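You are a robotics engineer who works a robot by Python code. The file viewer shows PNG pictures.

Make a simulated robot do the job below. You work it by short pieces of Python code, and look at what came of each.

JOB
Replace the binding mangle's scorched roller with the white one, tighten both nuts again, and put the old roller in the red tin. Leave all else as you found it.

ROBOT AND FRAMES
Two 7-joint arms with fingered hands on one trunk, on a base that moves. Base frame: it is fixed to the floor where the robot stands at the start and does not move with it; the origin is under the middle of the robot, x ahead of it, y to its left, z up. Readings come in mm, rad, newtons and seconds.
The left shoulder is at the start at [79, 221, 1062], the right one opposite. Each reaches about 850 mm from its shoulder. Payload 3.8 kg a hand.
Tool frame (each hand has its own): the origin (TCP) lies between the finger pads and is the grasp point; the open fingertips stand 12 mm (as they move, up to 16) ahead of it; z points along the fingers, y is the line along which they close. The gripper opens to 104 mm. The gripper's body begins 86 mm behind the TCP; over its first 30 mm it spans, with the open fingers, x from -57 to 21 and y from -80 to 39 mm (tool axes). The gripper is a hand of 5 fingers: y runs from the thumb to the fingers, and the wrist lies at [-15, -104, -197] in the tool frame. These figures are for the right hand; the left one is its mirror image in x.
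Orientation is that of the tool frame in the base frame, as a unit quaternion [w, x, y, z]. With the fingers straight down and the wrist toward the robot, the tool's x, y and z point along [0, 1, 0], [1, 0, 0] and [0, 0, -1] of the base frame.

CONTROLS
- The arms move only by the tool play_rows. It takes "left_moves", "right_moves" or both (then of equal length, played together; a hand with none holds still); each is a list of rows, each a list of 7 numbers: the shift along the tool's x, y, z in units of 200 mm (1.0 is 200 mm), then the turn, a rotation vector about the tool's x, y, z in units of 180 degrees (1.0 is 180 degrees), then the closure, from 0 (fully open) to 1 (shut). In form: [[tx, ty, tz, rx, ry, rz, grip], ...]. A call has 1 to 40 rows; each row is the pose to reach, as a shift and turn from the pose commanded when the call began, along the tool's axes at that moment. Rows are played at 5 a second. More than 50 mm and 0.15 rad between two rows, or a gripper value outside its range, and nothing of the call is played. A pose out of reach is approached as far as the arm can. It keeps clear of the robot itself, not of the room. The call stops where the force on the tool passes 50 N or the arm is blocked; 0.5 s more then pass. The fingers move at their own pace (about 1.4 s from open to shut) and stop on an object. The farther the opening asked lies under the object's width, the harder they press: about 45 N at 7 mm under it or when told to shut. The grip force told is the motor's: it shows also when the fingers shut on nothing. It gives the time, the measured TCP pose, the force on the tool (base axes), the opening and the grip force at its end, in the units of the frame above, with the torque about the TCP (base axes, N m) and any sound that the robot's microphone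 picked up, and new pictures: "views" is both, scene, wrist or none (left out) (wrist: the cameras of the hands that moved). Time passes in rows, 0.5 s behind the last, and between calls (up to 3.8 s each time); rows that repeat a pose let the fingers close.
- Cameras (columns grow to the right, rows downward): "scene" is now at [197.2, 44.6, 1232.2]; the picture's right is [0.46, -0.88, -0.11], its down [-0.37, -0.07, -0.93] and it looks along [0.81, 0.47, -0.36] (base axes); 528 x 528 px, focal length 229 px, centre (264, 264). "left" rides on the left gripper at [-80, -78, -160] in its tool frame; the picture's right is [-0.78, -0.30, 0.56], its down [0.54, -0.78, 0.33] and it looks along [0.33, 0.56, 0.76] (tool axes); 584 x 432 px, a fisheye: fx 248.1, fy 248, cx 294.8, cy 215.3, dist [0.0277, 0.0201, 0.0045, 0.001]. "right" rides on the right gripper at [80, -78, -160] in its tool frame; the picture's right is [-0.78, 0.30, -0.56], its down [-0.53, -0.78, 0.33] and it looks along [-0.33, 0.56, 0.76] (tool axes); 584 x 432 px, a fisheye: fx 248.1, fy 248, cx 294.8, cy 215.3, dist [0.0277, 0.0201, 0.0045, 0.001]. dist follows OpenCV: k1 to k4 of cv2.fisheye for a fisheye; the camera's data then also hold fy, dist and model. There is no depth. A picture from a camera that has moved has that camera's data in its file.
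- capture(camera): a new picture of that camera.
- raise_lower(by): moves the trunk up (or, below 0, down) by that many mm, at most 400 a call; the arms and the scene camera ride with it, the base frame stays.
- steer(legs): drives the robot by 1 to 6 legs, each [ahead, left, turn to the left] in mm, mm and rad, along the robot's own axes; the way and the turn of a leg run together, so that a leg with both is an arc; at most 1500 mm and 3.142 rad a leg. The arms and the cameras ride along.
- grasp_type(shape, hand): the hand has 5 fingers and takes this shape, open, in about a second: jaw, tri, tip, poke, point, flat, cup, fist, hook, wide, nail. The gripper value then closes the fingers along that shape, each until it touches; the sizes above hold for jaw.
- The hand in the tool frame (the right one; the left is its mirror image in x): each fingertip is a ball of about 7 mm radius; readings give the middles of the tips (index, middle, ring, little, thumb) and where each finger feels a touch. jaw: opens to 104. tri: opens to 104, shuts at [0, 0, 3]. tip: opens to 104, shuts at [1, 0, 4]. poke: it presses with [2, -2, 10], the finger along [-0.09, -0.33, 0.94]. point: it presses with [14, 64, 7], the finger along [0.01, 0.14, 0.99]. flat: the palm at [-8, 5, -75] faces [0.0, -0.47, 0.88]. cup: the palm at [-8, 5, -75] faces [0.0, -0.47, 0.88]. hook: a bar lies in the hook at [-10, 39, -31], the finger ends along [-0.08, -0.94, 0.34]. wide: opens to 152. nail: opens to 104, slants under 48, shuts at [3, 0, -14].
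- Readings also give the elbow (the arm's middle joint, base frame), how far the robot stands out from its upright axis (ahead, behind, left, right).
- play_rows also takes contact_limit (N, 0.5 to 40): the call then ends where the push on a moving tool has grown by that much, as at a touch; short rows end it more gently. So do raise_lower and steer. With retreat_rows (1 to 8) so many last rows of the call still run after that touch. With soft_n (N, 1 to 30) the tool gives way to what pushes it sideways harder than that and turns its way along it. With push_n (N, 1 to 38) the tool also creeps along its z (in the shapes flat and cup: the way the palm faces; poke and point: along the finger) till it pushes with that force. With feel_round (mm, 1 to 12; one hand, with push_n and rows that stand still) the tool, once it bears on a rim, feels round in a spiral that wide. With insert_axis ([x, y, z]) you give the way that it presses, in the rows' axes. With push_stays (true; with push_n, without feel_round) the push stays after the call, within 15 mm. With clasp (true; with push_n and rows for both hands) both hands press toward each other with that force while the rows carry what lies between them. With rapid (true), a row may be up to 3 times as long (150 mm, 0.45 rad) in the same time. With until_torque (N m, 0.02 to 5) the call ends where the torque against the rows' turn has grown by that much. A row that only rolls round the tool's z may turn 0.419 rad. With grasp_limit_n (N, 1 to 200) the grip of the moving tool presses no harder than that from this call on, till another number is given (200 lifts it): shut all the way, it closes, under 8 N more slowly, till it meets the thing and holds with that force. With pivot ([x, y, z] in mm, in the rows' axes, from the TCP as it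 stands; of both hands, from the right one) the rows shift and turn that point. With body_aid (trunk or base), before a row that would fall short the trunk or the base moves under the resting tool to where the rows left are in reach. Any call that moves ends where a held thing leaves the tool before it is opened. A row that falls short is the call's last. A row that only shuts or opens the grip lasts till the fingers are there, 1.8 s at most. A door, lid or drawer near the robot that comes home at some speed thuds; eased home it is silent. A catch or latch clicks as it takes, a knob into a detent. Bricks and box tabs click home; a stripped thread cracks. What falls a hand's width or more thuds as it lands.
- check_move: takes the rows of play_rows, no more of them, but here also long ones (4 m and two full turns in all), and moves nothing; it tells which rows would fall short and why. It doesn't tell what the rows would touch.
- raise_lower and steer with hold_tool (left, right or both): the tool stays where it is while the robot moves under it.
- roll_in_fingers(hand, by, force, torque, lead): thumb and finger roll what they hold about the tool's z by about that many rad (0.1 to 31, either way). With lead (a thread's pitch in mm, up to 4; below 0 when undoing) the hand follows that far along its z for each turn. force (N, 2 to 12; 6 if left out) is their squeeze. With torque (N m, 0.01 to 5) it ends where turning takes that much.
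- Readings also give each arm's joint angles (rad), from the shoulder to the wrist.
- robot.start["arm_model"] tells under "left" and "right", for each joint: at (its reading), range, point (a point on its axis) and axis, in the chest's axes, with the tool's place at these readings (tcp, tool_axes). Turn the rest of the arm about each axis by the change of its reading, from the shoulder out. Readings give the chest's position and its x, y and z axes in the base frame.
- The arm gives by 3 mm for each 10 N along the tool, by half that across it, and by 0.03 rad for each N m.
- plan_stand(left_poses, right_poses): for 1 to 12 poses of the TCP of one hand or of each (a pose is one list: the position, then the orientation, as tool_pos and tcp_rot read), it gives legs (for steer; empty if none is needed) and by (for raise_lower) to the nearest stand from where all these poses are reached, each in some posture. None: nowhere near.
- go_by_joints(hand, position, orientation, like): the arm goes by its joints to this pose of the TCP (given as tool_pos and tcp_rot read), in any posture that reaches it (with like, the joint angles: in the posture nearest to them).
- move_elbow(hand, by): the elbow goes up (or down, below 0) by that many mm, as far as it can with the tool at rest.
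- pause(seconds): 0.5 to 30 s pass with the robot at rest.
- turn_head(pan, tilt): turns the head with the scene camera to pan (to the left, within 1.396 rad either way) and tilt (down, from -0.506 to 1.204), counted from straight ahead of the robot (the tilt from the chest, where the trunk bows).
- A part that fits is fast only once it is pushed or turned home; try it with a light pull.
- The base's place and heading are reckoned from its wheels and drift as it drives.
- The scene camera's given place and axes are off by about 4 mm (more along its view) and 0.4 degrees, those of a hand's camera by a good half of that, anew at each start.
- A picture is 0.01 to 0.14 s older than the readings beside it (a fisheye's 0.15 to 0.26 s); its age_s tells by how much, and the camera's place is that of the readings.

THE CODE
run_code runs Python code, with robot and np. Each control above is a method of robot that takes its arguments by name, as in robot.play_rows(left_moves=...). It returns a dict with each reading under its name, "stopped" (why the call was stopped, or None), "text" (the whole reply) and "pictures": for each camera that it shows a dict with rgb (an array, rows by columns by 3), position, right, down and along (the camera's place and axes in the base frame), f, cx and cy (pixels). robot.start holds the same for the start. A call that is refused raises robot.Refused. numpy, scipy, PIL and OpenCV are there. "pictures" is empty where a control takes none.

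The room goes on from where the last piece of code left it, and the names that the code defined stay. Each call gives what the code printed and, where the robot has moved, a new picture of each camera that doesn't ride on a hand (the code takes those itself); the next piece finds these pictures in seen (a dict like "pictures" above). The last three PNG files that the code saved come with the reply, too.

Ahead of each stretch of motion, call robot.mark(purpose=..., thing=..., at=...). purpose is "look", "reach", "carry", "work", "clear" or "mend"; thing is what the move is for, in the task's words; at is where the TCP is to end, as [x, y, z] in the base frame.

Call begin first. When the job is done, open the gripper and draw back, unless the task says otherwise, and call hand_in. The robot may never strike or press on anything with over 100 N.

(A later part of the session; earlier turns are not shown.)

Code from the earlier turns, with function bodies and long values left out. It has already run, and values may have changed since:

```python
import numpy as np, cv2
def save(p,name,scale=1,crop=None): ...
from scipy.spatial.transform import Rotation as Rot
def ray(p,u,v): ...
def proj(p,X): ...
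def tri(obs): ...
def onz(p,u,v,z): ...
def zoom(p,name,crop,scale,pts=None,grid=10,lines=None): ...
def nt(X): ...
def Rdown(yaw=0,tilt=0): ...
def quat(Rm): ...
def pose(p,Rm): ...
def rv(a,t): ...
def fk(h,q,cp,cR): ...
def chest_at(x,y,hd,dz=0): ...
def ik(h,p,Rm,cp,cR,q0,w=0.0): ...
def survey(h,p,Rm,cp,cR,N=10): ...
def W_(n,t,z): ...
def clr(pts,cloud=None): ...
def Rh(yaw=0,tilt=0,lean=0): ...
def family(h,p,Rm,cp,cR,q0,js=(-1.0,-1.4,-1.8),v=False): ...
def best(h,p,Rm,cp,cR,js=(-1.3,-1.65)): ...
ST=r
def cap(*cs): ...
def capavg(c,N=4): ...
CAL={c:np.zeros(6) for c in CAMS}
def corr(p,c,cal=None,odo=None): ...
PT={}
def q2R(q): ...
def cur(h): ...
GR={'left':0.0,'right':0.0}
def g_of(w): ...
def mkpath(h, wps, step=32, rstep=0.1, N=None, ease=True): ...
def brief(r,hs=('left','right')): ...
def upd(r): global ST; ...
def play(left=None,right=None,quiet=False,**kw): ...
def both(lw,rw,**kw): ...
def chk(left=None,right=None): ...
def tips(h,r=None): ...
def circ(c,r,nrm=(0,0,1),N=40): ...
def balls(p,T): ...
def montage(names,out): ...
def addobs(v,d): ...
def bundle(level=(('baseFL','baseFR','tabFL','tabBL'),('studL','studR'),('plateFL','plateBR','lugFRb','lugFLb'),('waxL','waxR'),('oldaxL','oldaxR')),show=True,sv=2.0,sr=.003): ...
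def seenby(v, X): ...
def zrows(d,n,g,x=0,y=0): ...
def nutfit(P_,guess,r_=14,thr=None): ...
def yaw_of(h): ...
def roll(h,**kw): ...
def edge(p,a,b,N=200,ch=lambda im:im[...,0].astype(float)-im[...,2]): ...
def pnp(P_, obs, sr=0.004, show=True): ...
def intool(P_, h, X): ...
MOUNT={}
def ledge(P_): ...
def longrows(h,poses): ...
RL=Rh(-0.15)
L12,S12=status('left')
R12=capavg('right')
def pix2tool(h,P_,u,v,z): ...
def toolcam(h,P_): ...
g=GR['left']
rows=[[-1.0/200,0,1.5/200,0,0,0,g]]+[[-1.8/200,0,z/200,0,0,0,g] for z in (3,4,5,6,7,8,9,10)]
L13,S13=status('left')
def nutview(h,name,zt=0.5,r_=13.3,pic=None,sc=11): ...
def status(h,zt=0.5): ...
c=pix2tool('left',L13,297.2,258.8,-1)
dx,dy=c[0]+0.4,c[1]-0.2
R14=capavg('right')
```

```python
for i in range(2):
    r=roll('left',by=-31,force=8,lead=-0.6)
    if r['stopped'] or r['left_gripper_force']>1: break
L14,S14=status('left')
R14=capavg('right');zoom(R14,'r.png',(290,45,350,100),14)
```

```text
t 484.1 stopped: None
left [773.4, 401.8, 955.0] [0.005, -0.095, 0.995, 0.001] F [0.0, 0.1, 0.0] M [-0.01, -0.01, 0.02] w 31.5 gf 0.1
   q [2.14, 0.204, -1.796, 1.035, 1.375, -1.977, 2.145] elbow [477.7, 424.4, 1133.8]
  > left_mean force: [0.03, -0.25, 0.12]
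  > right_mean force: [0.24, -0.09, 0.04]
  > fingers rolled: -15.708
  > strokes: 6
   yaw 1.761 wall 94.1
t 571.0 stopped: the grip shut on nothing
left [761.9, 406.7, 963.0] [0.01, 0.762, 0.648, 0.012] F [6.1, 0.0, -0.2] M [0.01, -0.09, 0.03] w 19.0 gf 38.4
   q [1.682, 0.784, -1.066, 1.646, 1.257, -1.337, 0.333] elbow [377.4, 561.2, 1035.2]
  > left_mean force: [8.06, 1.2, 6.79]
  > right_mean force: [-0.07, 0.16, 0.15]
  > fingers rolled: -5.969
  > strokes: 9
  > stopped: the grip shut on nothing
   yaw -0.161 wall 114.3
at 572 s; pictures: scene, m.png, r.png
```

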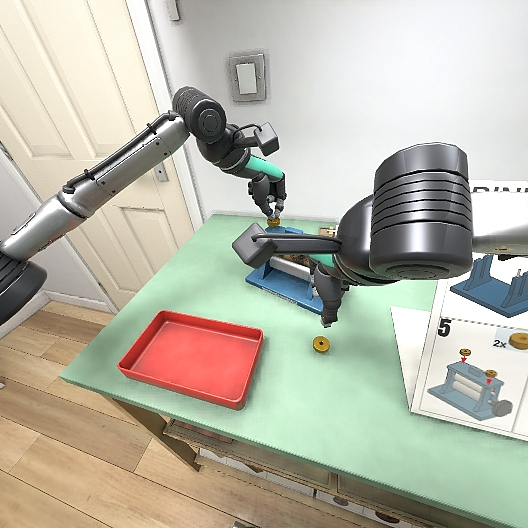

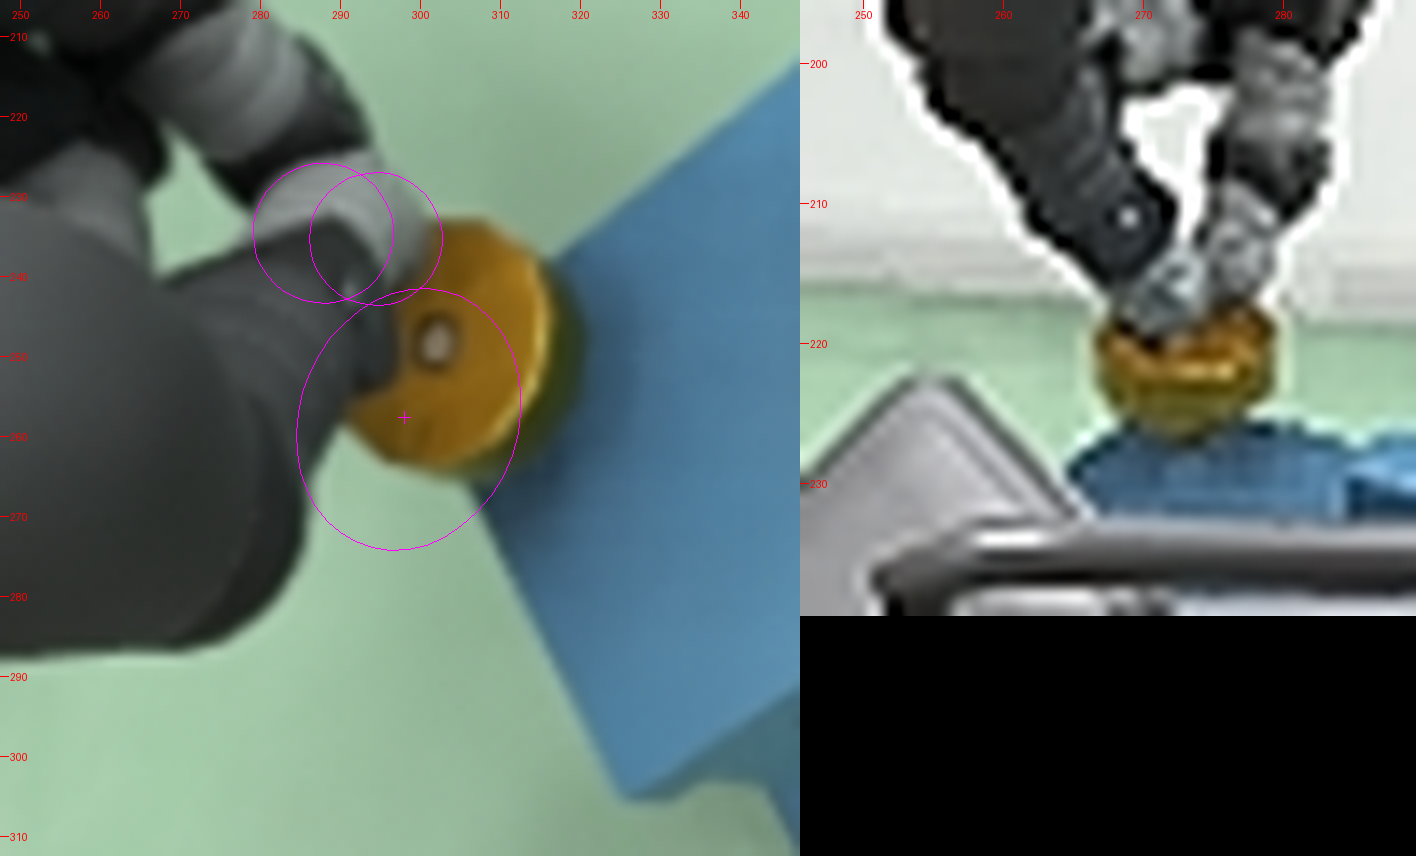

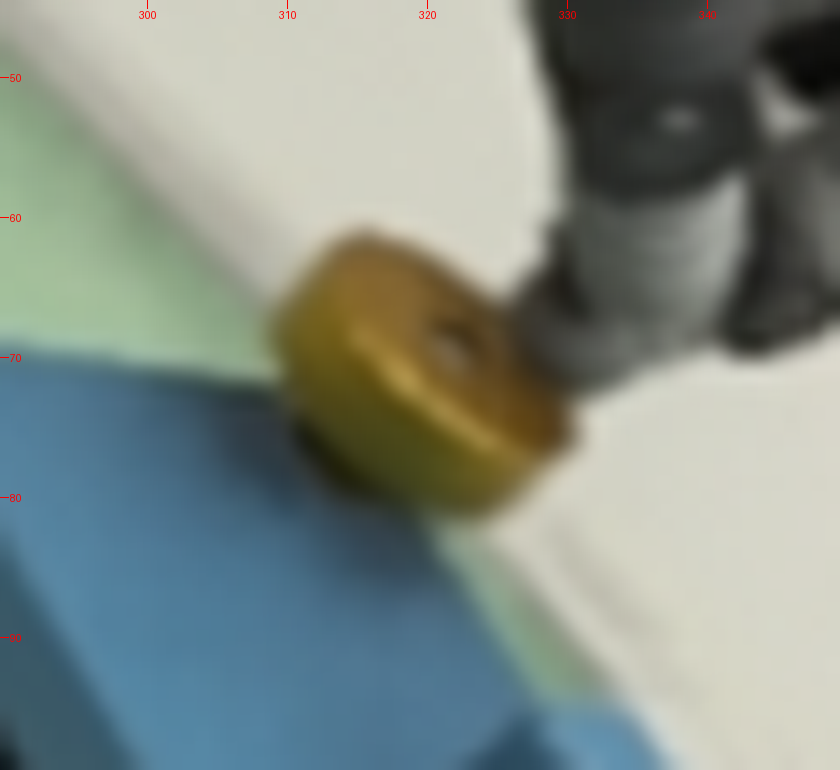

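```python
print(r['text'])
save(L14,'l.png',2);save(R14,'r2.png',2)
zoom(S14,'s.png',(200,170,400,370),6)
```

```text
time: 571.0
left_tool_pos: [761.9, 406.7, 963.0]
left_tcp_rot: [0.01, 0.762, 0.648, 0.012]
left_wrist_force: [6.1, 0.0, -0.2]
left_mean force: [8.06, 1.2, 6.79]
left_moment: [0.01, -0.09, 0.03]
left_gripper_width: 19.0
left_gripper_force: 38.4
left_shape: tip
left_fingertips: [[-2.3, 21.3, 3.5], [8.8, -1.3, -55.4], [25.0, -6.8, -63.2], [36.2, -7.6, -69.3], [-2.6, 18.0, -8.1]]
left_joint angles: [1.682, 0.784, -1.066, 1.646, 1.257, -1.337, 0.333]
left_elbow: [377.4, 561.2, 1035.2]
right_tool_pos: [631.4, 235.5, 919.3]
right_tcp_rot: [-0.001, 0.468, 0.884, 0.001]
right_wrist_force: [-0.9, 0.5, -0.3]
right_mean force: [-0.07, 0.16, 0.15]
right_moment: [-0.01, 0.0, -0.03]
right_gripper_width: 40.3
right_gripper_force: 0.0
right_shape: tip
right_fingertips: [[0.4, 27.6, 3.2], [-9.0, -4.7, -47.5], [-25.1, -7.3, -54.4], [-35.9, -8.8, -61.8], [0.0, -28.9, 2.4]]
right_joint angles: [2.002, 0.56, -1.511, 2.162, -1.995, 1.449, -1.801]
right_elbow: [634.8, -153.2, 1096.4]
trunk travel left (down, up): [-141.0, 316.0]
robot x, y, heading: [200.1, 76.1, 0.299]
stands out: [679.0, 376.0, 487.0, 402.0]
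chest position: [248.3, 92.9, 1061.4]
chest axes: [[0.9228, 0.2855, -0.2587], [-0.2955, 0.9553, 0.0001], [0.2472, 0.0763, 0.966]]
head pan, tilt: [0.271, 0.421]
fingers rolled: -5.969
strokes: 9
stopped: the grip shut on nothing
at 572 s; pictures: l.png, r2.png, s.png
```

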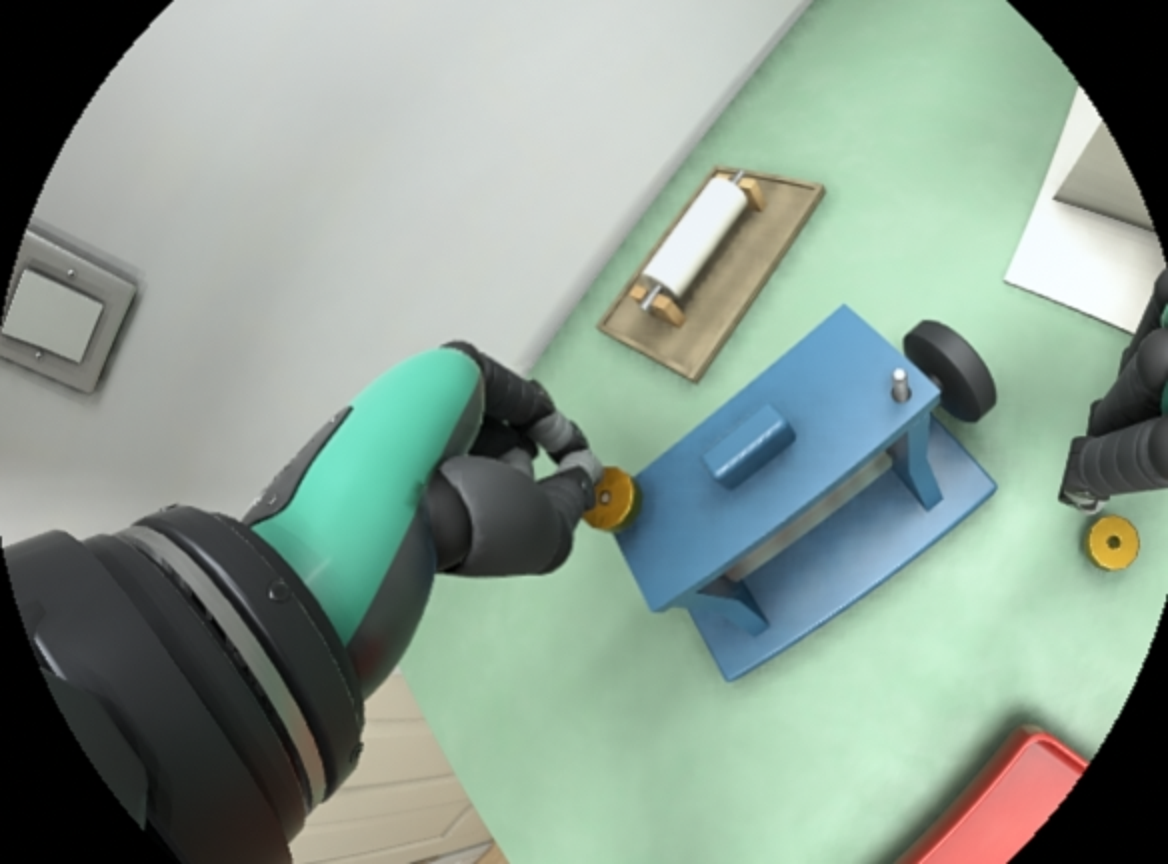

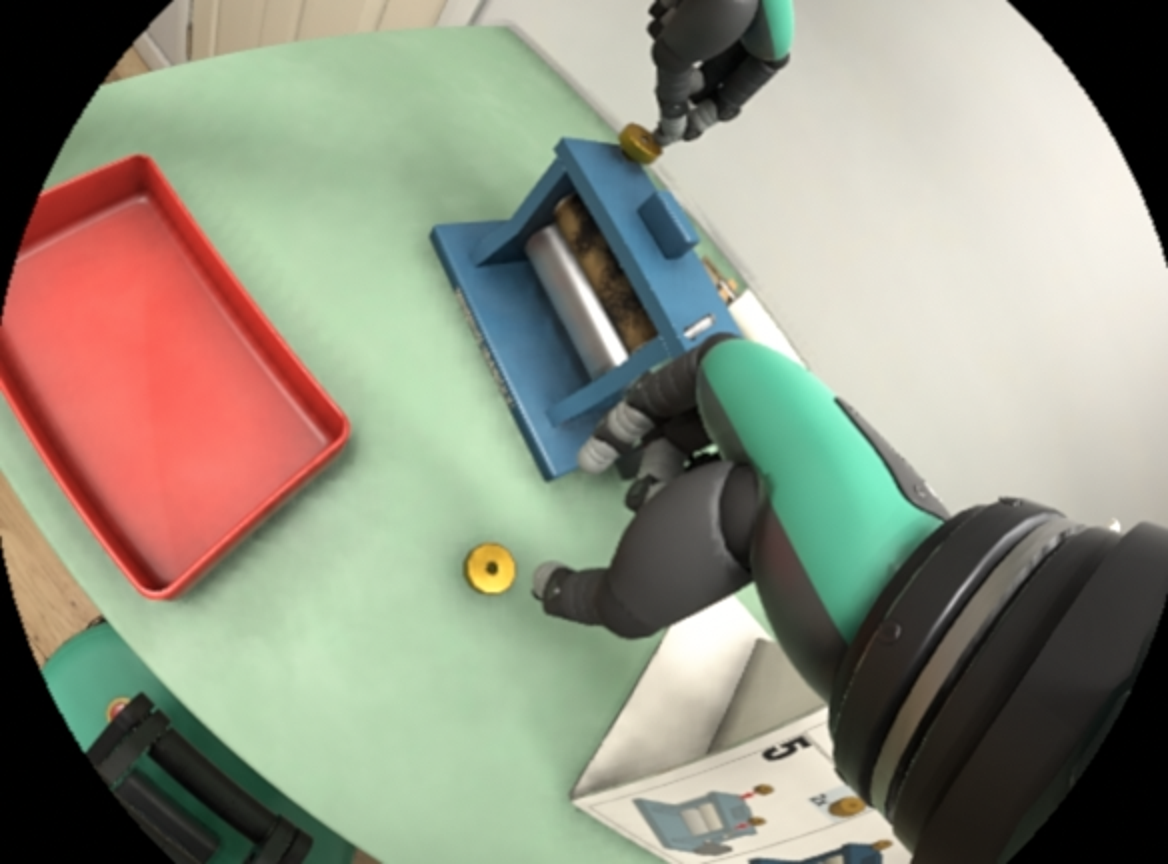

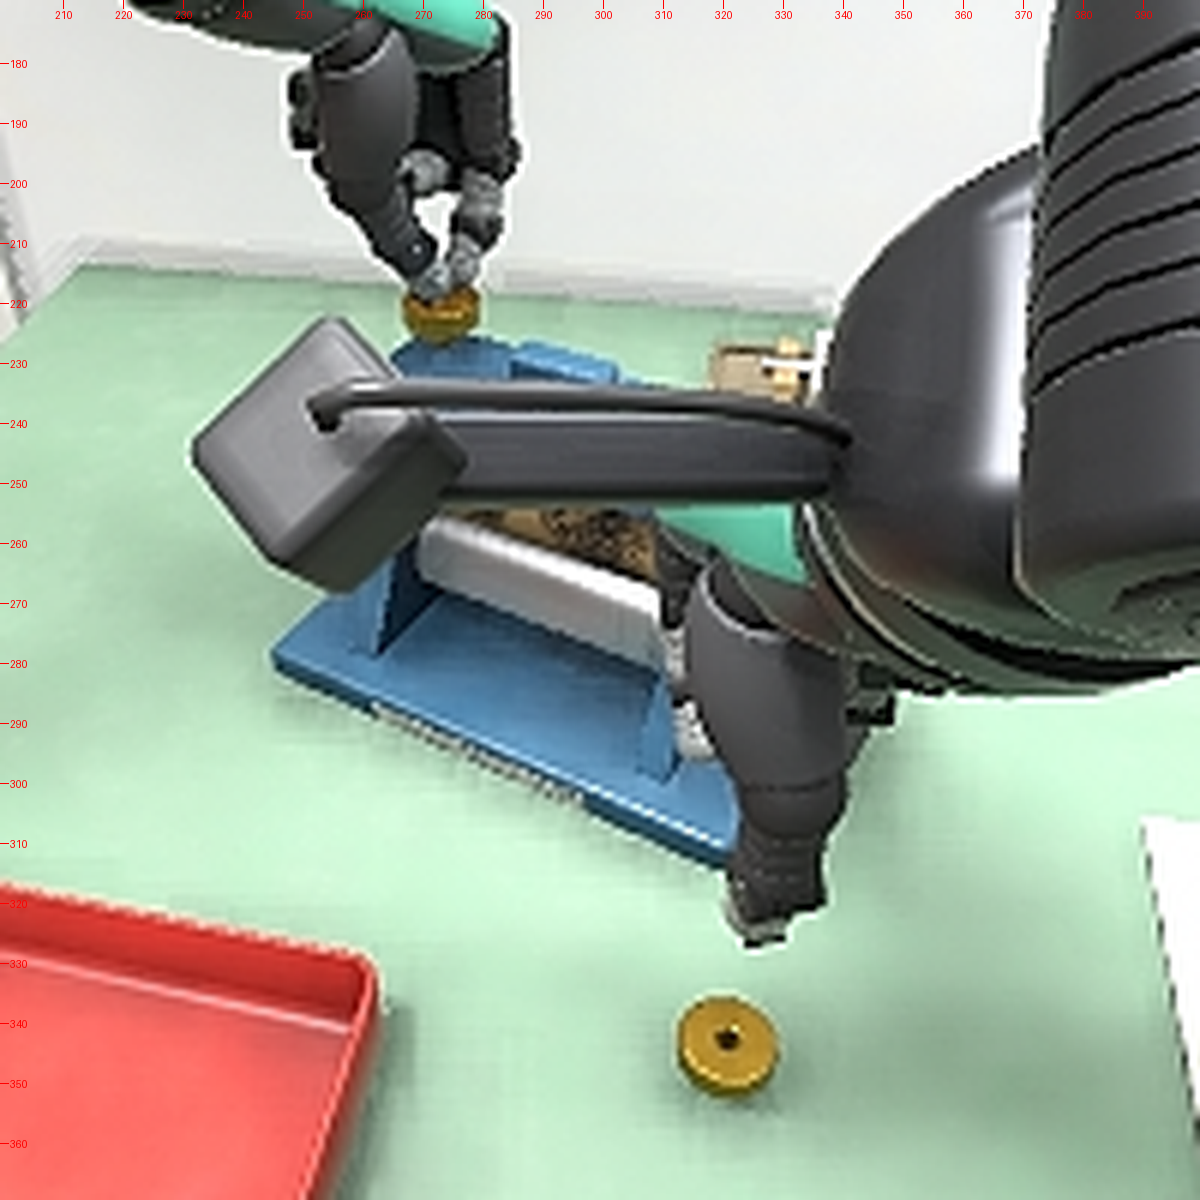

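```python
robot.mark(purpose="mend",thing="left nut",at=[774,401,968])
g=g_of(44)
r=play(left=[[0,2/200,-3/200,0,0,0,0.8],[0,4/200,-7/200,0,0,0,0.68],[-1/200,7/200,-9/200,0,0,0,g],[-2/200,9/200,-9/200,0,0,0,g]])
print(r['left_fingertips'])
r=play(left=mkpath('left',[([774.2,400.5,958],Rh(-0.15),g)],step=8))
L15,S15=status('left',zt=2.5)
R15=capavg('right');zoom(R15,'r.png',(290,45,350,100),14)
```

```text
t 573.4 stopped: None
left [769.6, 401.0, 973.6] [0.008, 0.763, 0.647, 0.009] F [0.2, 0.7, 0.3] M [0.0, -0.02, -0.01] w 43.6 gf 0.1
   q [1.705, 0.74, -1.066, 1.597, 1.258, -1.356, 0.325] elbow [392.3, 552.6, 1034.8]
  > left joints allow a turn about the tool's z of: [1.571, -2.443]
[[-0.3, 29.0, 3.7], [9.3, -3.6, -46.8], [25.1, -6.4, -56.5], [36.7, -8.4, -61.7], [0.6, -30.2, 3.3]]
t 575.2 stopped: None
left [774.7, 399.3, 957.9] [0.004, 0.76, 0.65, 0.002] F [-0.4, -0.6, 0.1] M [-0.01, 0.01, 0.01] w 43.6 gf 0.1
   q [1.688, 0.726, -1.077, 1.578, 1.244, -1.347, 0.328] elbow [393.6, 552.2, 1032.3]
  > left joints allow a turn about the tool's z of: [1.571, -2.269]
at 575 s; pictures: scene, m.png, r.png
```

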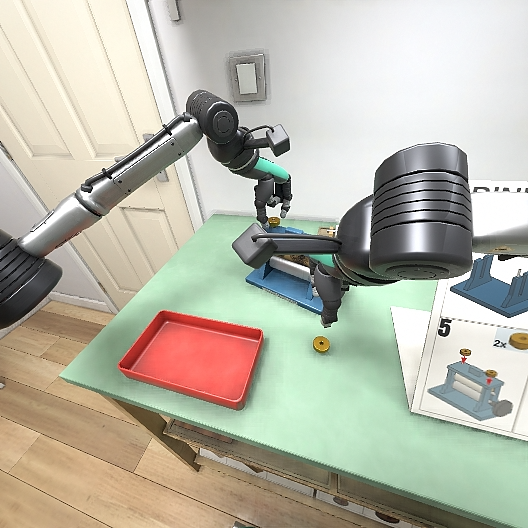

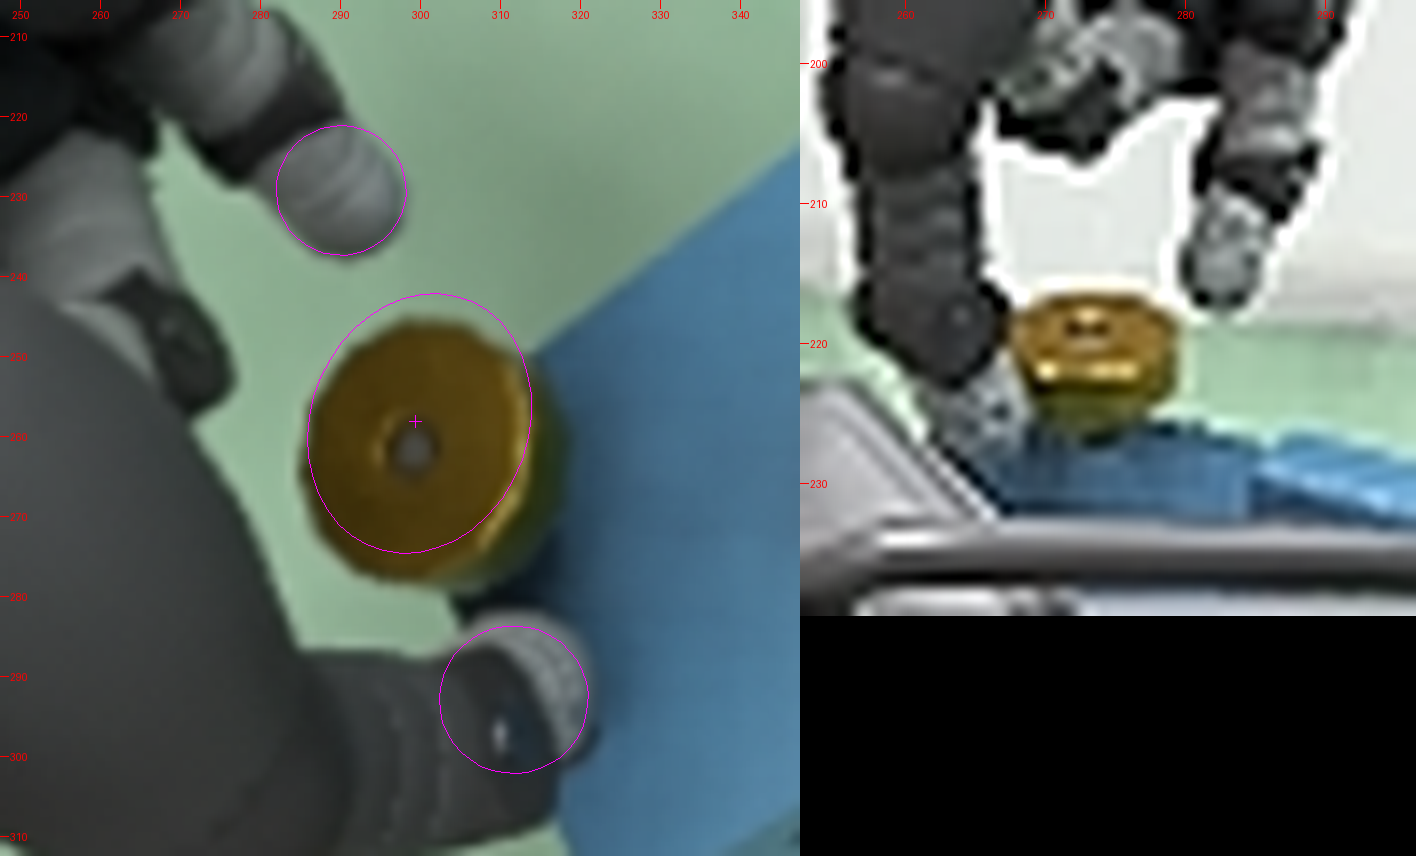

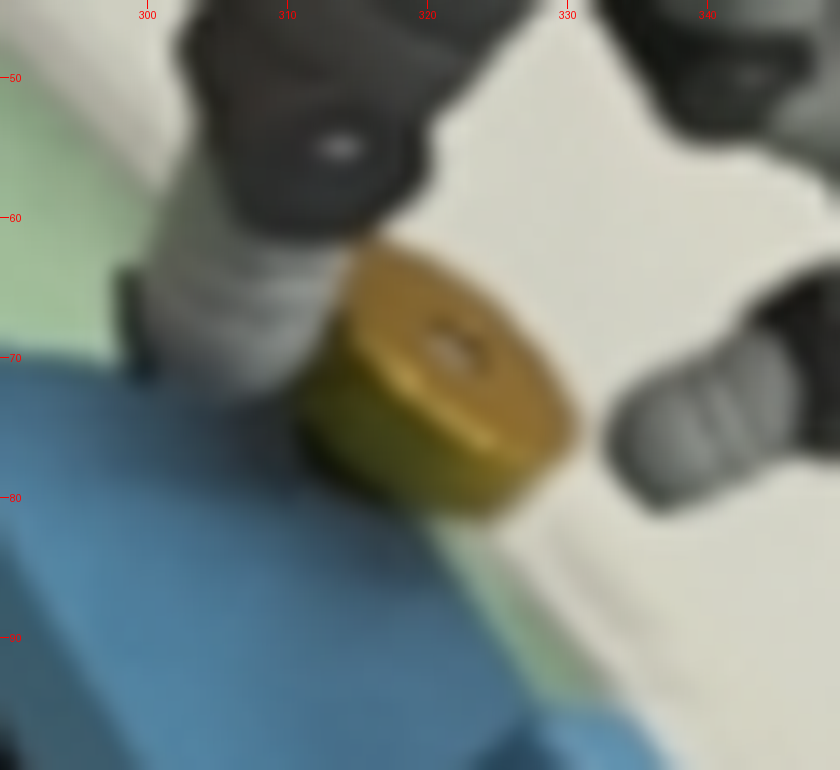

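```python
c=pix2tool('left',L15,298.8,261.5,3.2);print(c)
dx,dy=c[0]+0.2,c[1]+0.3
robot.mark(purpose="mend",thing="left nut",at=[773,401,953])
r=play(left=[[float(dx/200),float(dy/200),3/200,0,0,0,g_of(38)],[float(dx/200),float(dy/200),4.8/200,0,0,0,g_of(34)]])
L16=capavg('left')
robot.mark(purpose="work",thing="left nut",at=[773,401,958])
r=roll('left',by=-4.2,force=7,lead=-0.5)
nutview('left','pre.png',-1,pic=L16,sc=8)
L17,S17=status('left',zt=-1)
R17=capavg('right');zoom(R17,'r.png',(290,45,350,100),14)
```

```text
[ 1.9 -1.9  3.2]
t 576.1 stopped: None
left [773.9, 401.8, 952.5] [0.004, 0.761, 0.649, 0.002] F [1.2, -0.7, 1.3] M [0.02, 0.01, 0.02] w 30.9 gf 0.0
   q [1.677, 0.737, -1.077, 1.585, 1.244, -1.34, 0.323] elbow [389.7, 554.9, 1027.3]
  > left_touch: [[-1.4, 13.3, 3.1], -, -, -, [0.6, -12.7, 2.5]]
  > left joints allow a turn about the tool's z of: [1.571, -2.269]
t 584.9 stopped: it has come off its thread and is still held
left [772.5, 399.7, 957.5] [0.004, -0.098, 0.995, 0.002] F [-1.6, 0.1, -0.5] M [0.01, 0.03, -0.03] w 22.5 gf 7.3
   q [2.161, 0.197, -1.824, 1.026, 1.407, -1.974, 2.145] elbow [474.8, 422.6, 1139.1]
  > left_touch: [[-0.8, 13.3, 3.7], -, -, -, [-0.4, -13.6, 3.3]]
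  > fingers rolled: -1.92
  > strokes: 2
  > stopped: it has come off its thread and is still held
   yaw 1.767 wall 15.0
at 585 s; pictures: scene, pre.png, m.png, r.png
```

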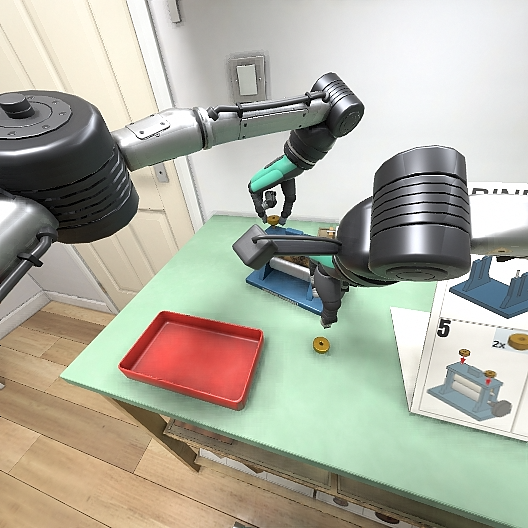

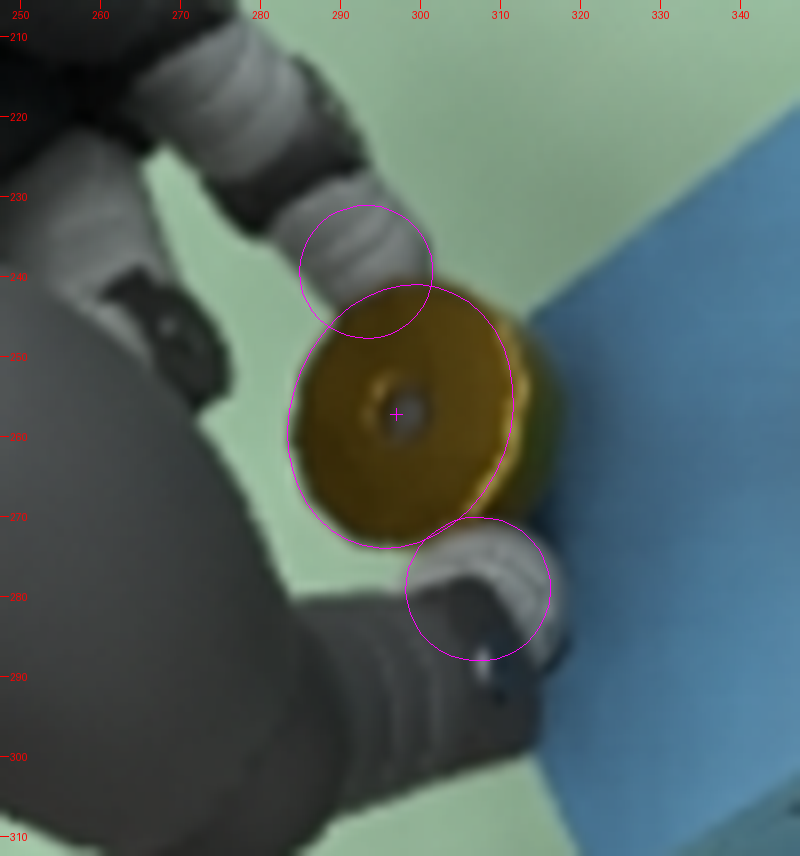

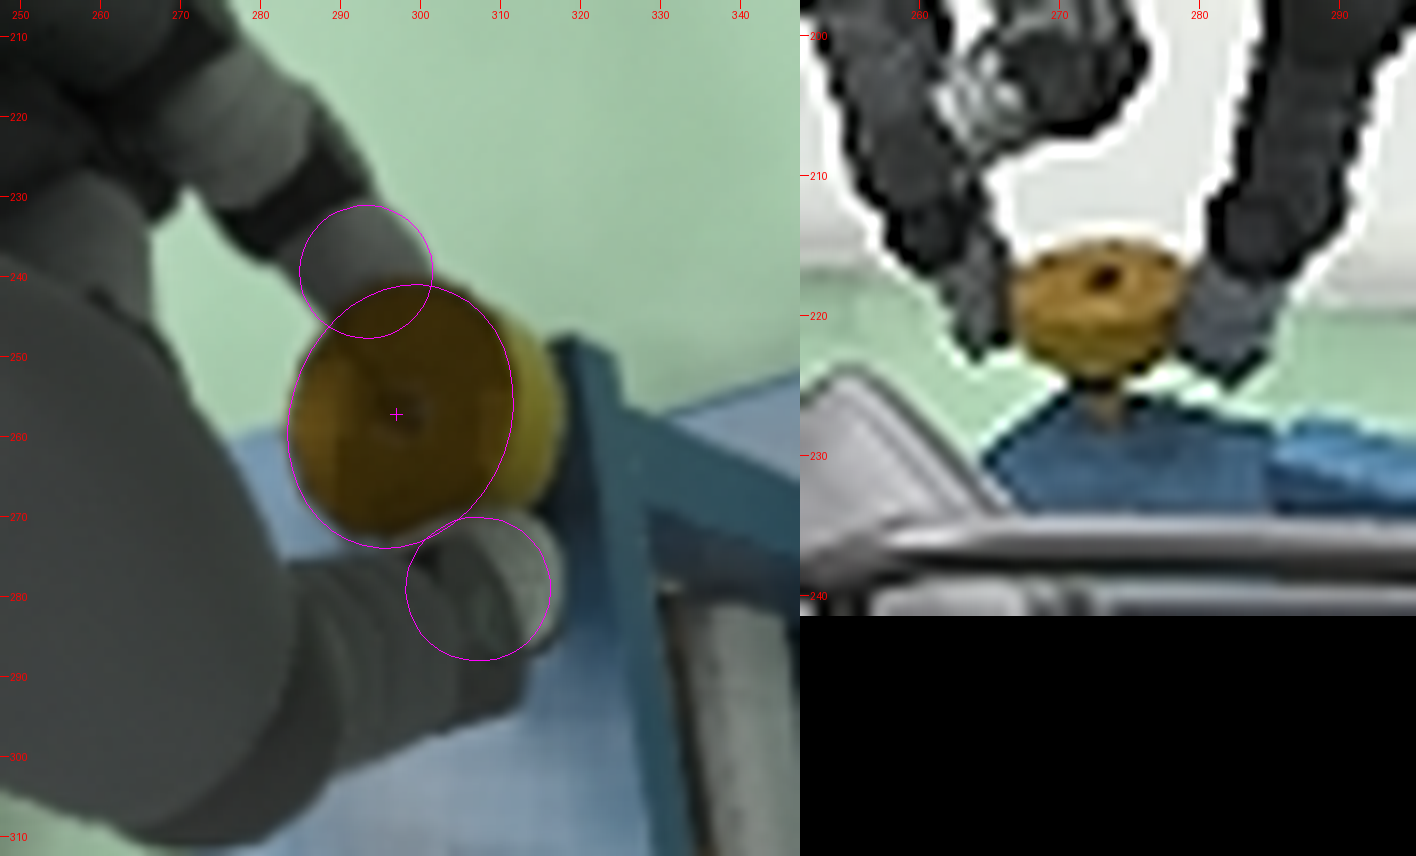

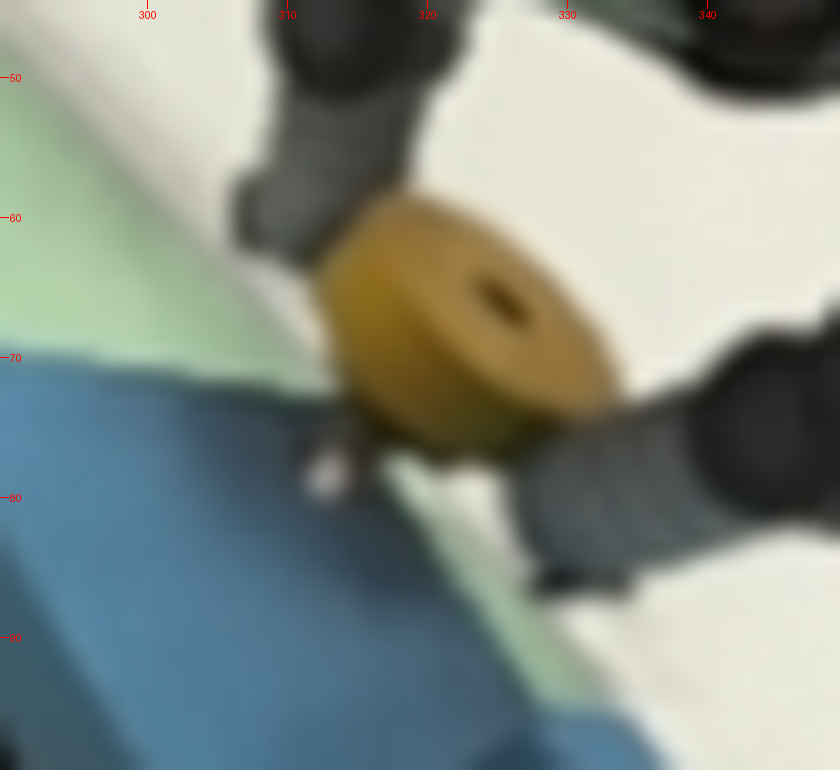

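```python
OFF_L=cur('left');GR['left']=1.0
p=OFF_L[0]
rows=mkpath('left',[(p+[0,0,14],Rh(1.65),1),(p+[-3,12,32],Rh(1.25),1),([735,475,975],Rh(0.35),1),([702,510,890],Rh(-0.1),1),([700,510,842],Rh(-0.1),1)],step=24,rstep=0.115)
print(len(rows));chk(left=rows)
robot.mark(purpose="carry",thing="left nut",at=[700,510,832])
r=play(left=rows,grasp_limit_n=6)
L18,S18=status('left',zt=-1)
```

```text
25
every row is in reach
left fingertips at the last pose, as now bent (base frame): [[717.0, 510.0, 839.0], [698.0, 520.0, 901.0], [698.0, 537.0, 909.0], [698.0, 549.0, 914.0], [682.0, 514.0, 840.0]]
t 590.3 stopped: None
left [698.8, 511.5, 842.5] [0.0, 0.74, 0.672, -0.003] F [0.0, 0.2, -0.3] M [-0.02, 0.01, -0.01] w 21.8 gf 6.1
   q [2.054, 1.169, -1.855, 1.778, 1.484, -0.845, 0.262] elbow [274.1, 604.1, 1072.3]
  > left_touch: [[-0.8, 13.1, 4.1], -, -, -, [-0.2, -11.9, 2.6]]
  > left joints allow a turn about the tool's z of: [2.094, -3.142]
at 590 s; pictures: scene, m.png
```

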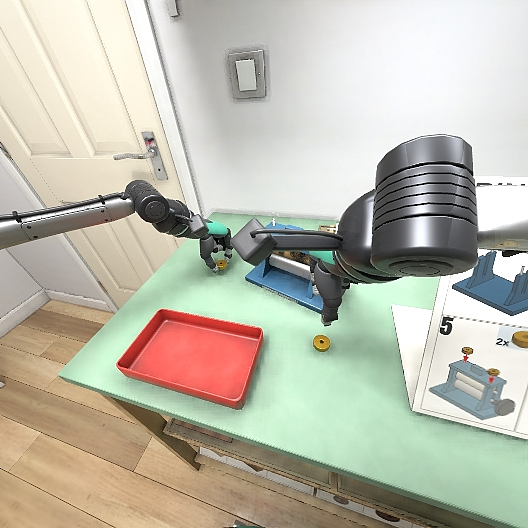

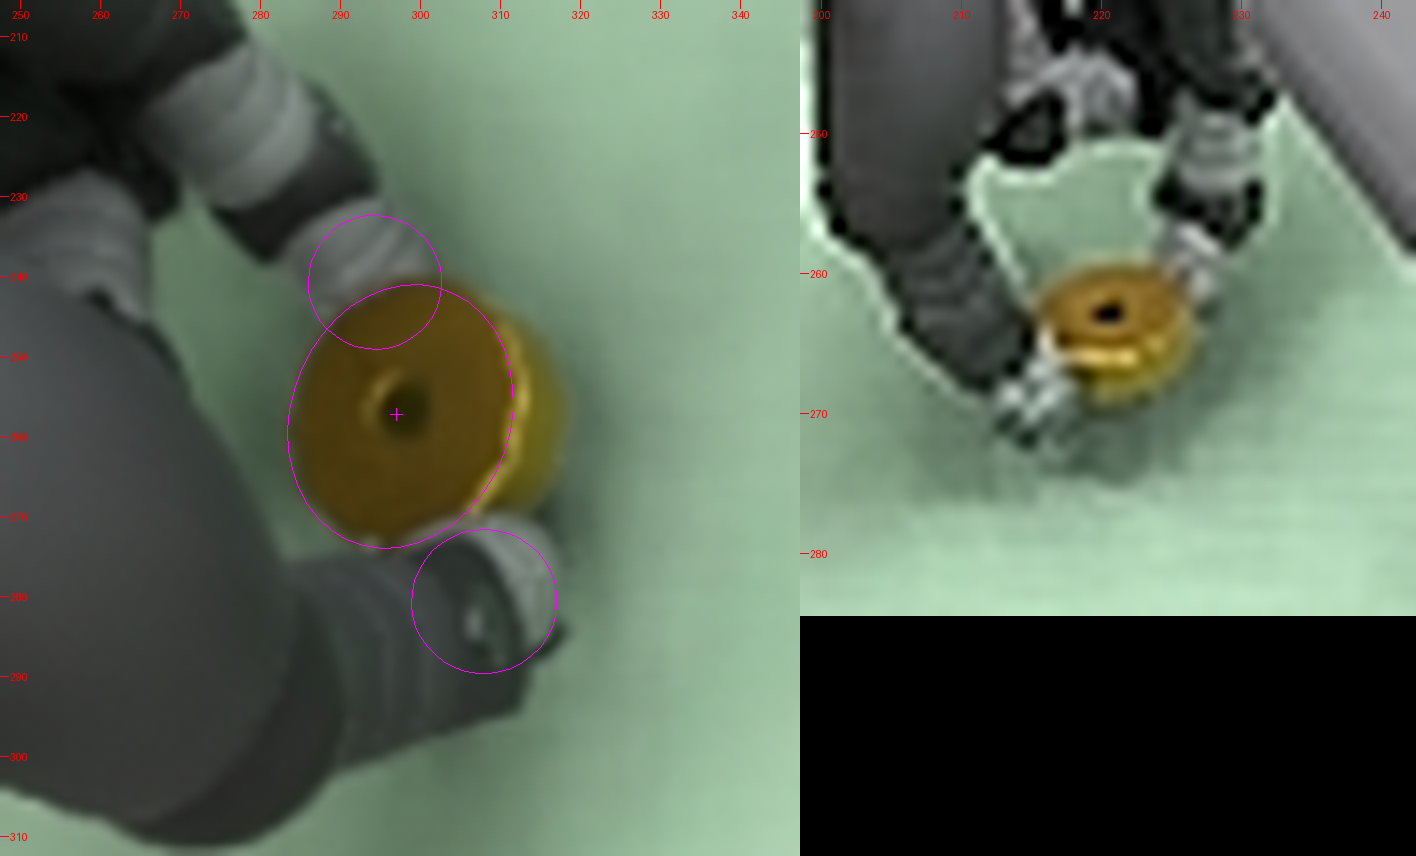

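```python
r=play(left=zrows(16,10,1.0),contact_limit=2.0)
PARK_L=cur('left')
assert r['stopped'] and 826<PARK_L[0][2]<838
robot.mark(purpose="clear",thing="left nut",at=[700,570,885])
g=g_of(42)
r=play(left=[[0,0,0,0,0,0,g]]*2,quiet=True)
L19=capavg('left');PARK_L_open=cur('left');nutview('left','pre.png',0,pic=L19,sc=7)
YAW=-0.048
robot.mark(purpose="reach",thing="top plate",at=[751,343,992])
upd(robot.grasp_type(shape='tri',hand='right'));GR['right']=0.0
a,b=both([(cur('left')[0]+[0,0,26],None,g),([700,570,885],Rh(-0.1),g)],[([655,255,985],Rh(0.45),g_of(70)),([720,315,1002],Rh(0.08),g_of(48)),([751,343,992],Rh(YAW),g_of(42))],step=26)
chk(a,b)
```

```text
t 592.6 stopped: stopped in row 9 (left hand): the force on the tool changed by as much as was asked; the commanded pose now lies on the row's line, as far along as the tool got
left [700.2, 511.8, 832.9] [0.0, 0.74, 0.672, -0.003] F [1.0, 0.5, 0.9] M [-0.02, 0.03, 0.04] w 21.9 gf 5.7
   q [2.032, 1.166, -1.855, 1.77, 1.47, -0.824, 0.264] elbow [275.7, 601.4, 1068.7]
  > left_touch: [[-1.0, 13.0, 4.2], -, -, -, [0.3, -14.1, 3.0]]
  > left joints allow a turn about the tool's z of: [2.094, -3.142]
  > stopped in row 9 (left hand): the force on the tool changed by as much as was asked; the commanded pose now lies on the row's line, as far along as the tool got
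every row is in reach
left fingertips at the last pose, as now bent (base frame): [[727.0, 567.0, 880.0], [696.0, 578.0, 931.0], [695.0, 596.0, 939.0], [695.0, 608.0, 946.0], [670.0, 573.0, 881.0]]
right fingertips at the last pose, as now bent (base frame): [[810.0, 349.0, 990.0], [808.0, 331.0, 990.0], [742.0, 318.0, 1048.0], [741.0, 307.0, 1055.0], [691.0, 346.0, 992.0]]
at 595 s; pictures: scene, pre.png
```

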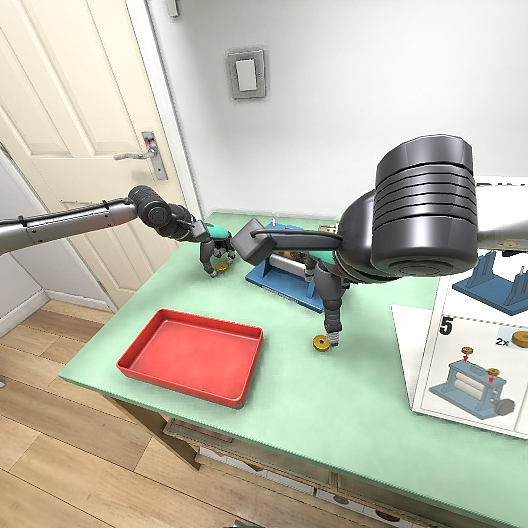

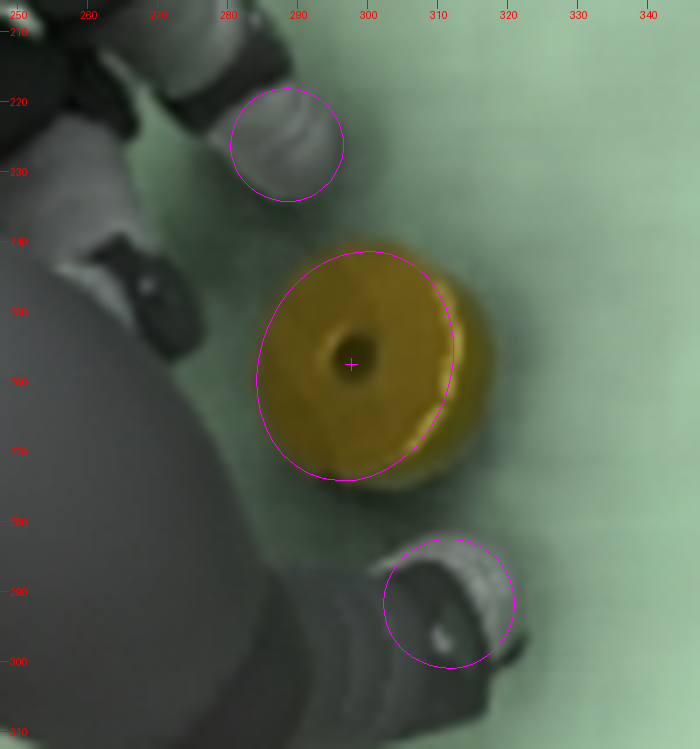

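```python
r=play(a,b,grasp_limit_n=25)
print(r['right_fingertips'],r['chest position'])
R20=capavg('right');L20=capavg('left')
zoom(corr(R20,'right'),'r.png',(150,160,380,380),6,pts=list(PT.values()),lines=balls(corr(R20,'right'),[tips('right')[i] for i in (0,1,4)]))
save(L20,'l.png',2)
```

```text
t 600.2 stopped: None
left [699.2, 571.4, 884.6] [0.001, 0.743, 0.669, 0.001] F [0.3, -0.2, 0.1] M [0.02, 0.01, 0.01] w 42.4 gf 0.0
   q [2.058, 1.199, -1.749, 1.62, 1.644, -0.946, 0.014] elbow [268.0, 607.1, 1072.8]
right [751.2, 342.0, 991.6] [-0.002, 0.724, 0.69, 0.001] F [0.3, 0.2, -0.3] M [-0.03, 0.0, 0.02] w 39.3 gf 0.0
   q [2.145, -0.021, -1.541, 1.185, -1.939, 1.681, -1.646] elbow [604.1, 9.4, 1137.0]
  > left joints allow a turn about the tool's z of: [1.571, -2.967]
  > right joints allow a turn about the tool's z of: [0.698, -1.222]
[[8.0, 28.7, 3.3], [-9.1, 28.5, 3.8], [-25.1, -7.3, -54.4], [-35.9, -8.8, -61.8], [-0.3, -28.4, 2.5]] [247.8, 94.3, 1057.3]
at 600 s; pictures: scene, r.png, l.png
```

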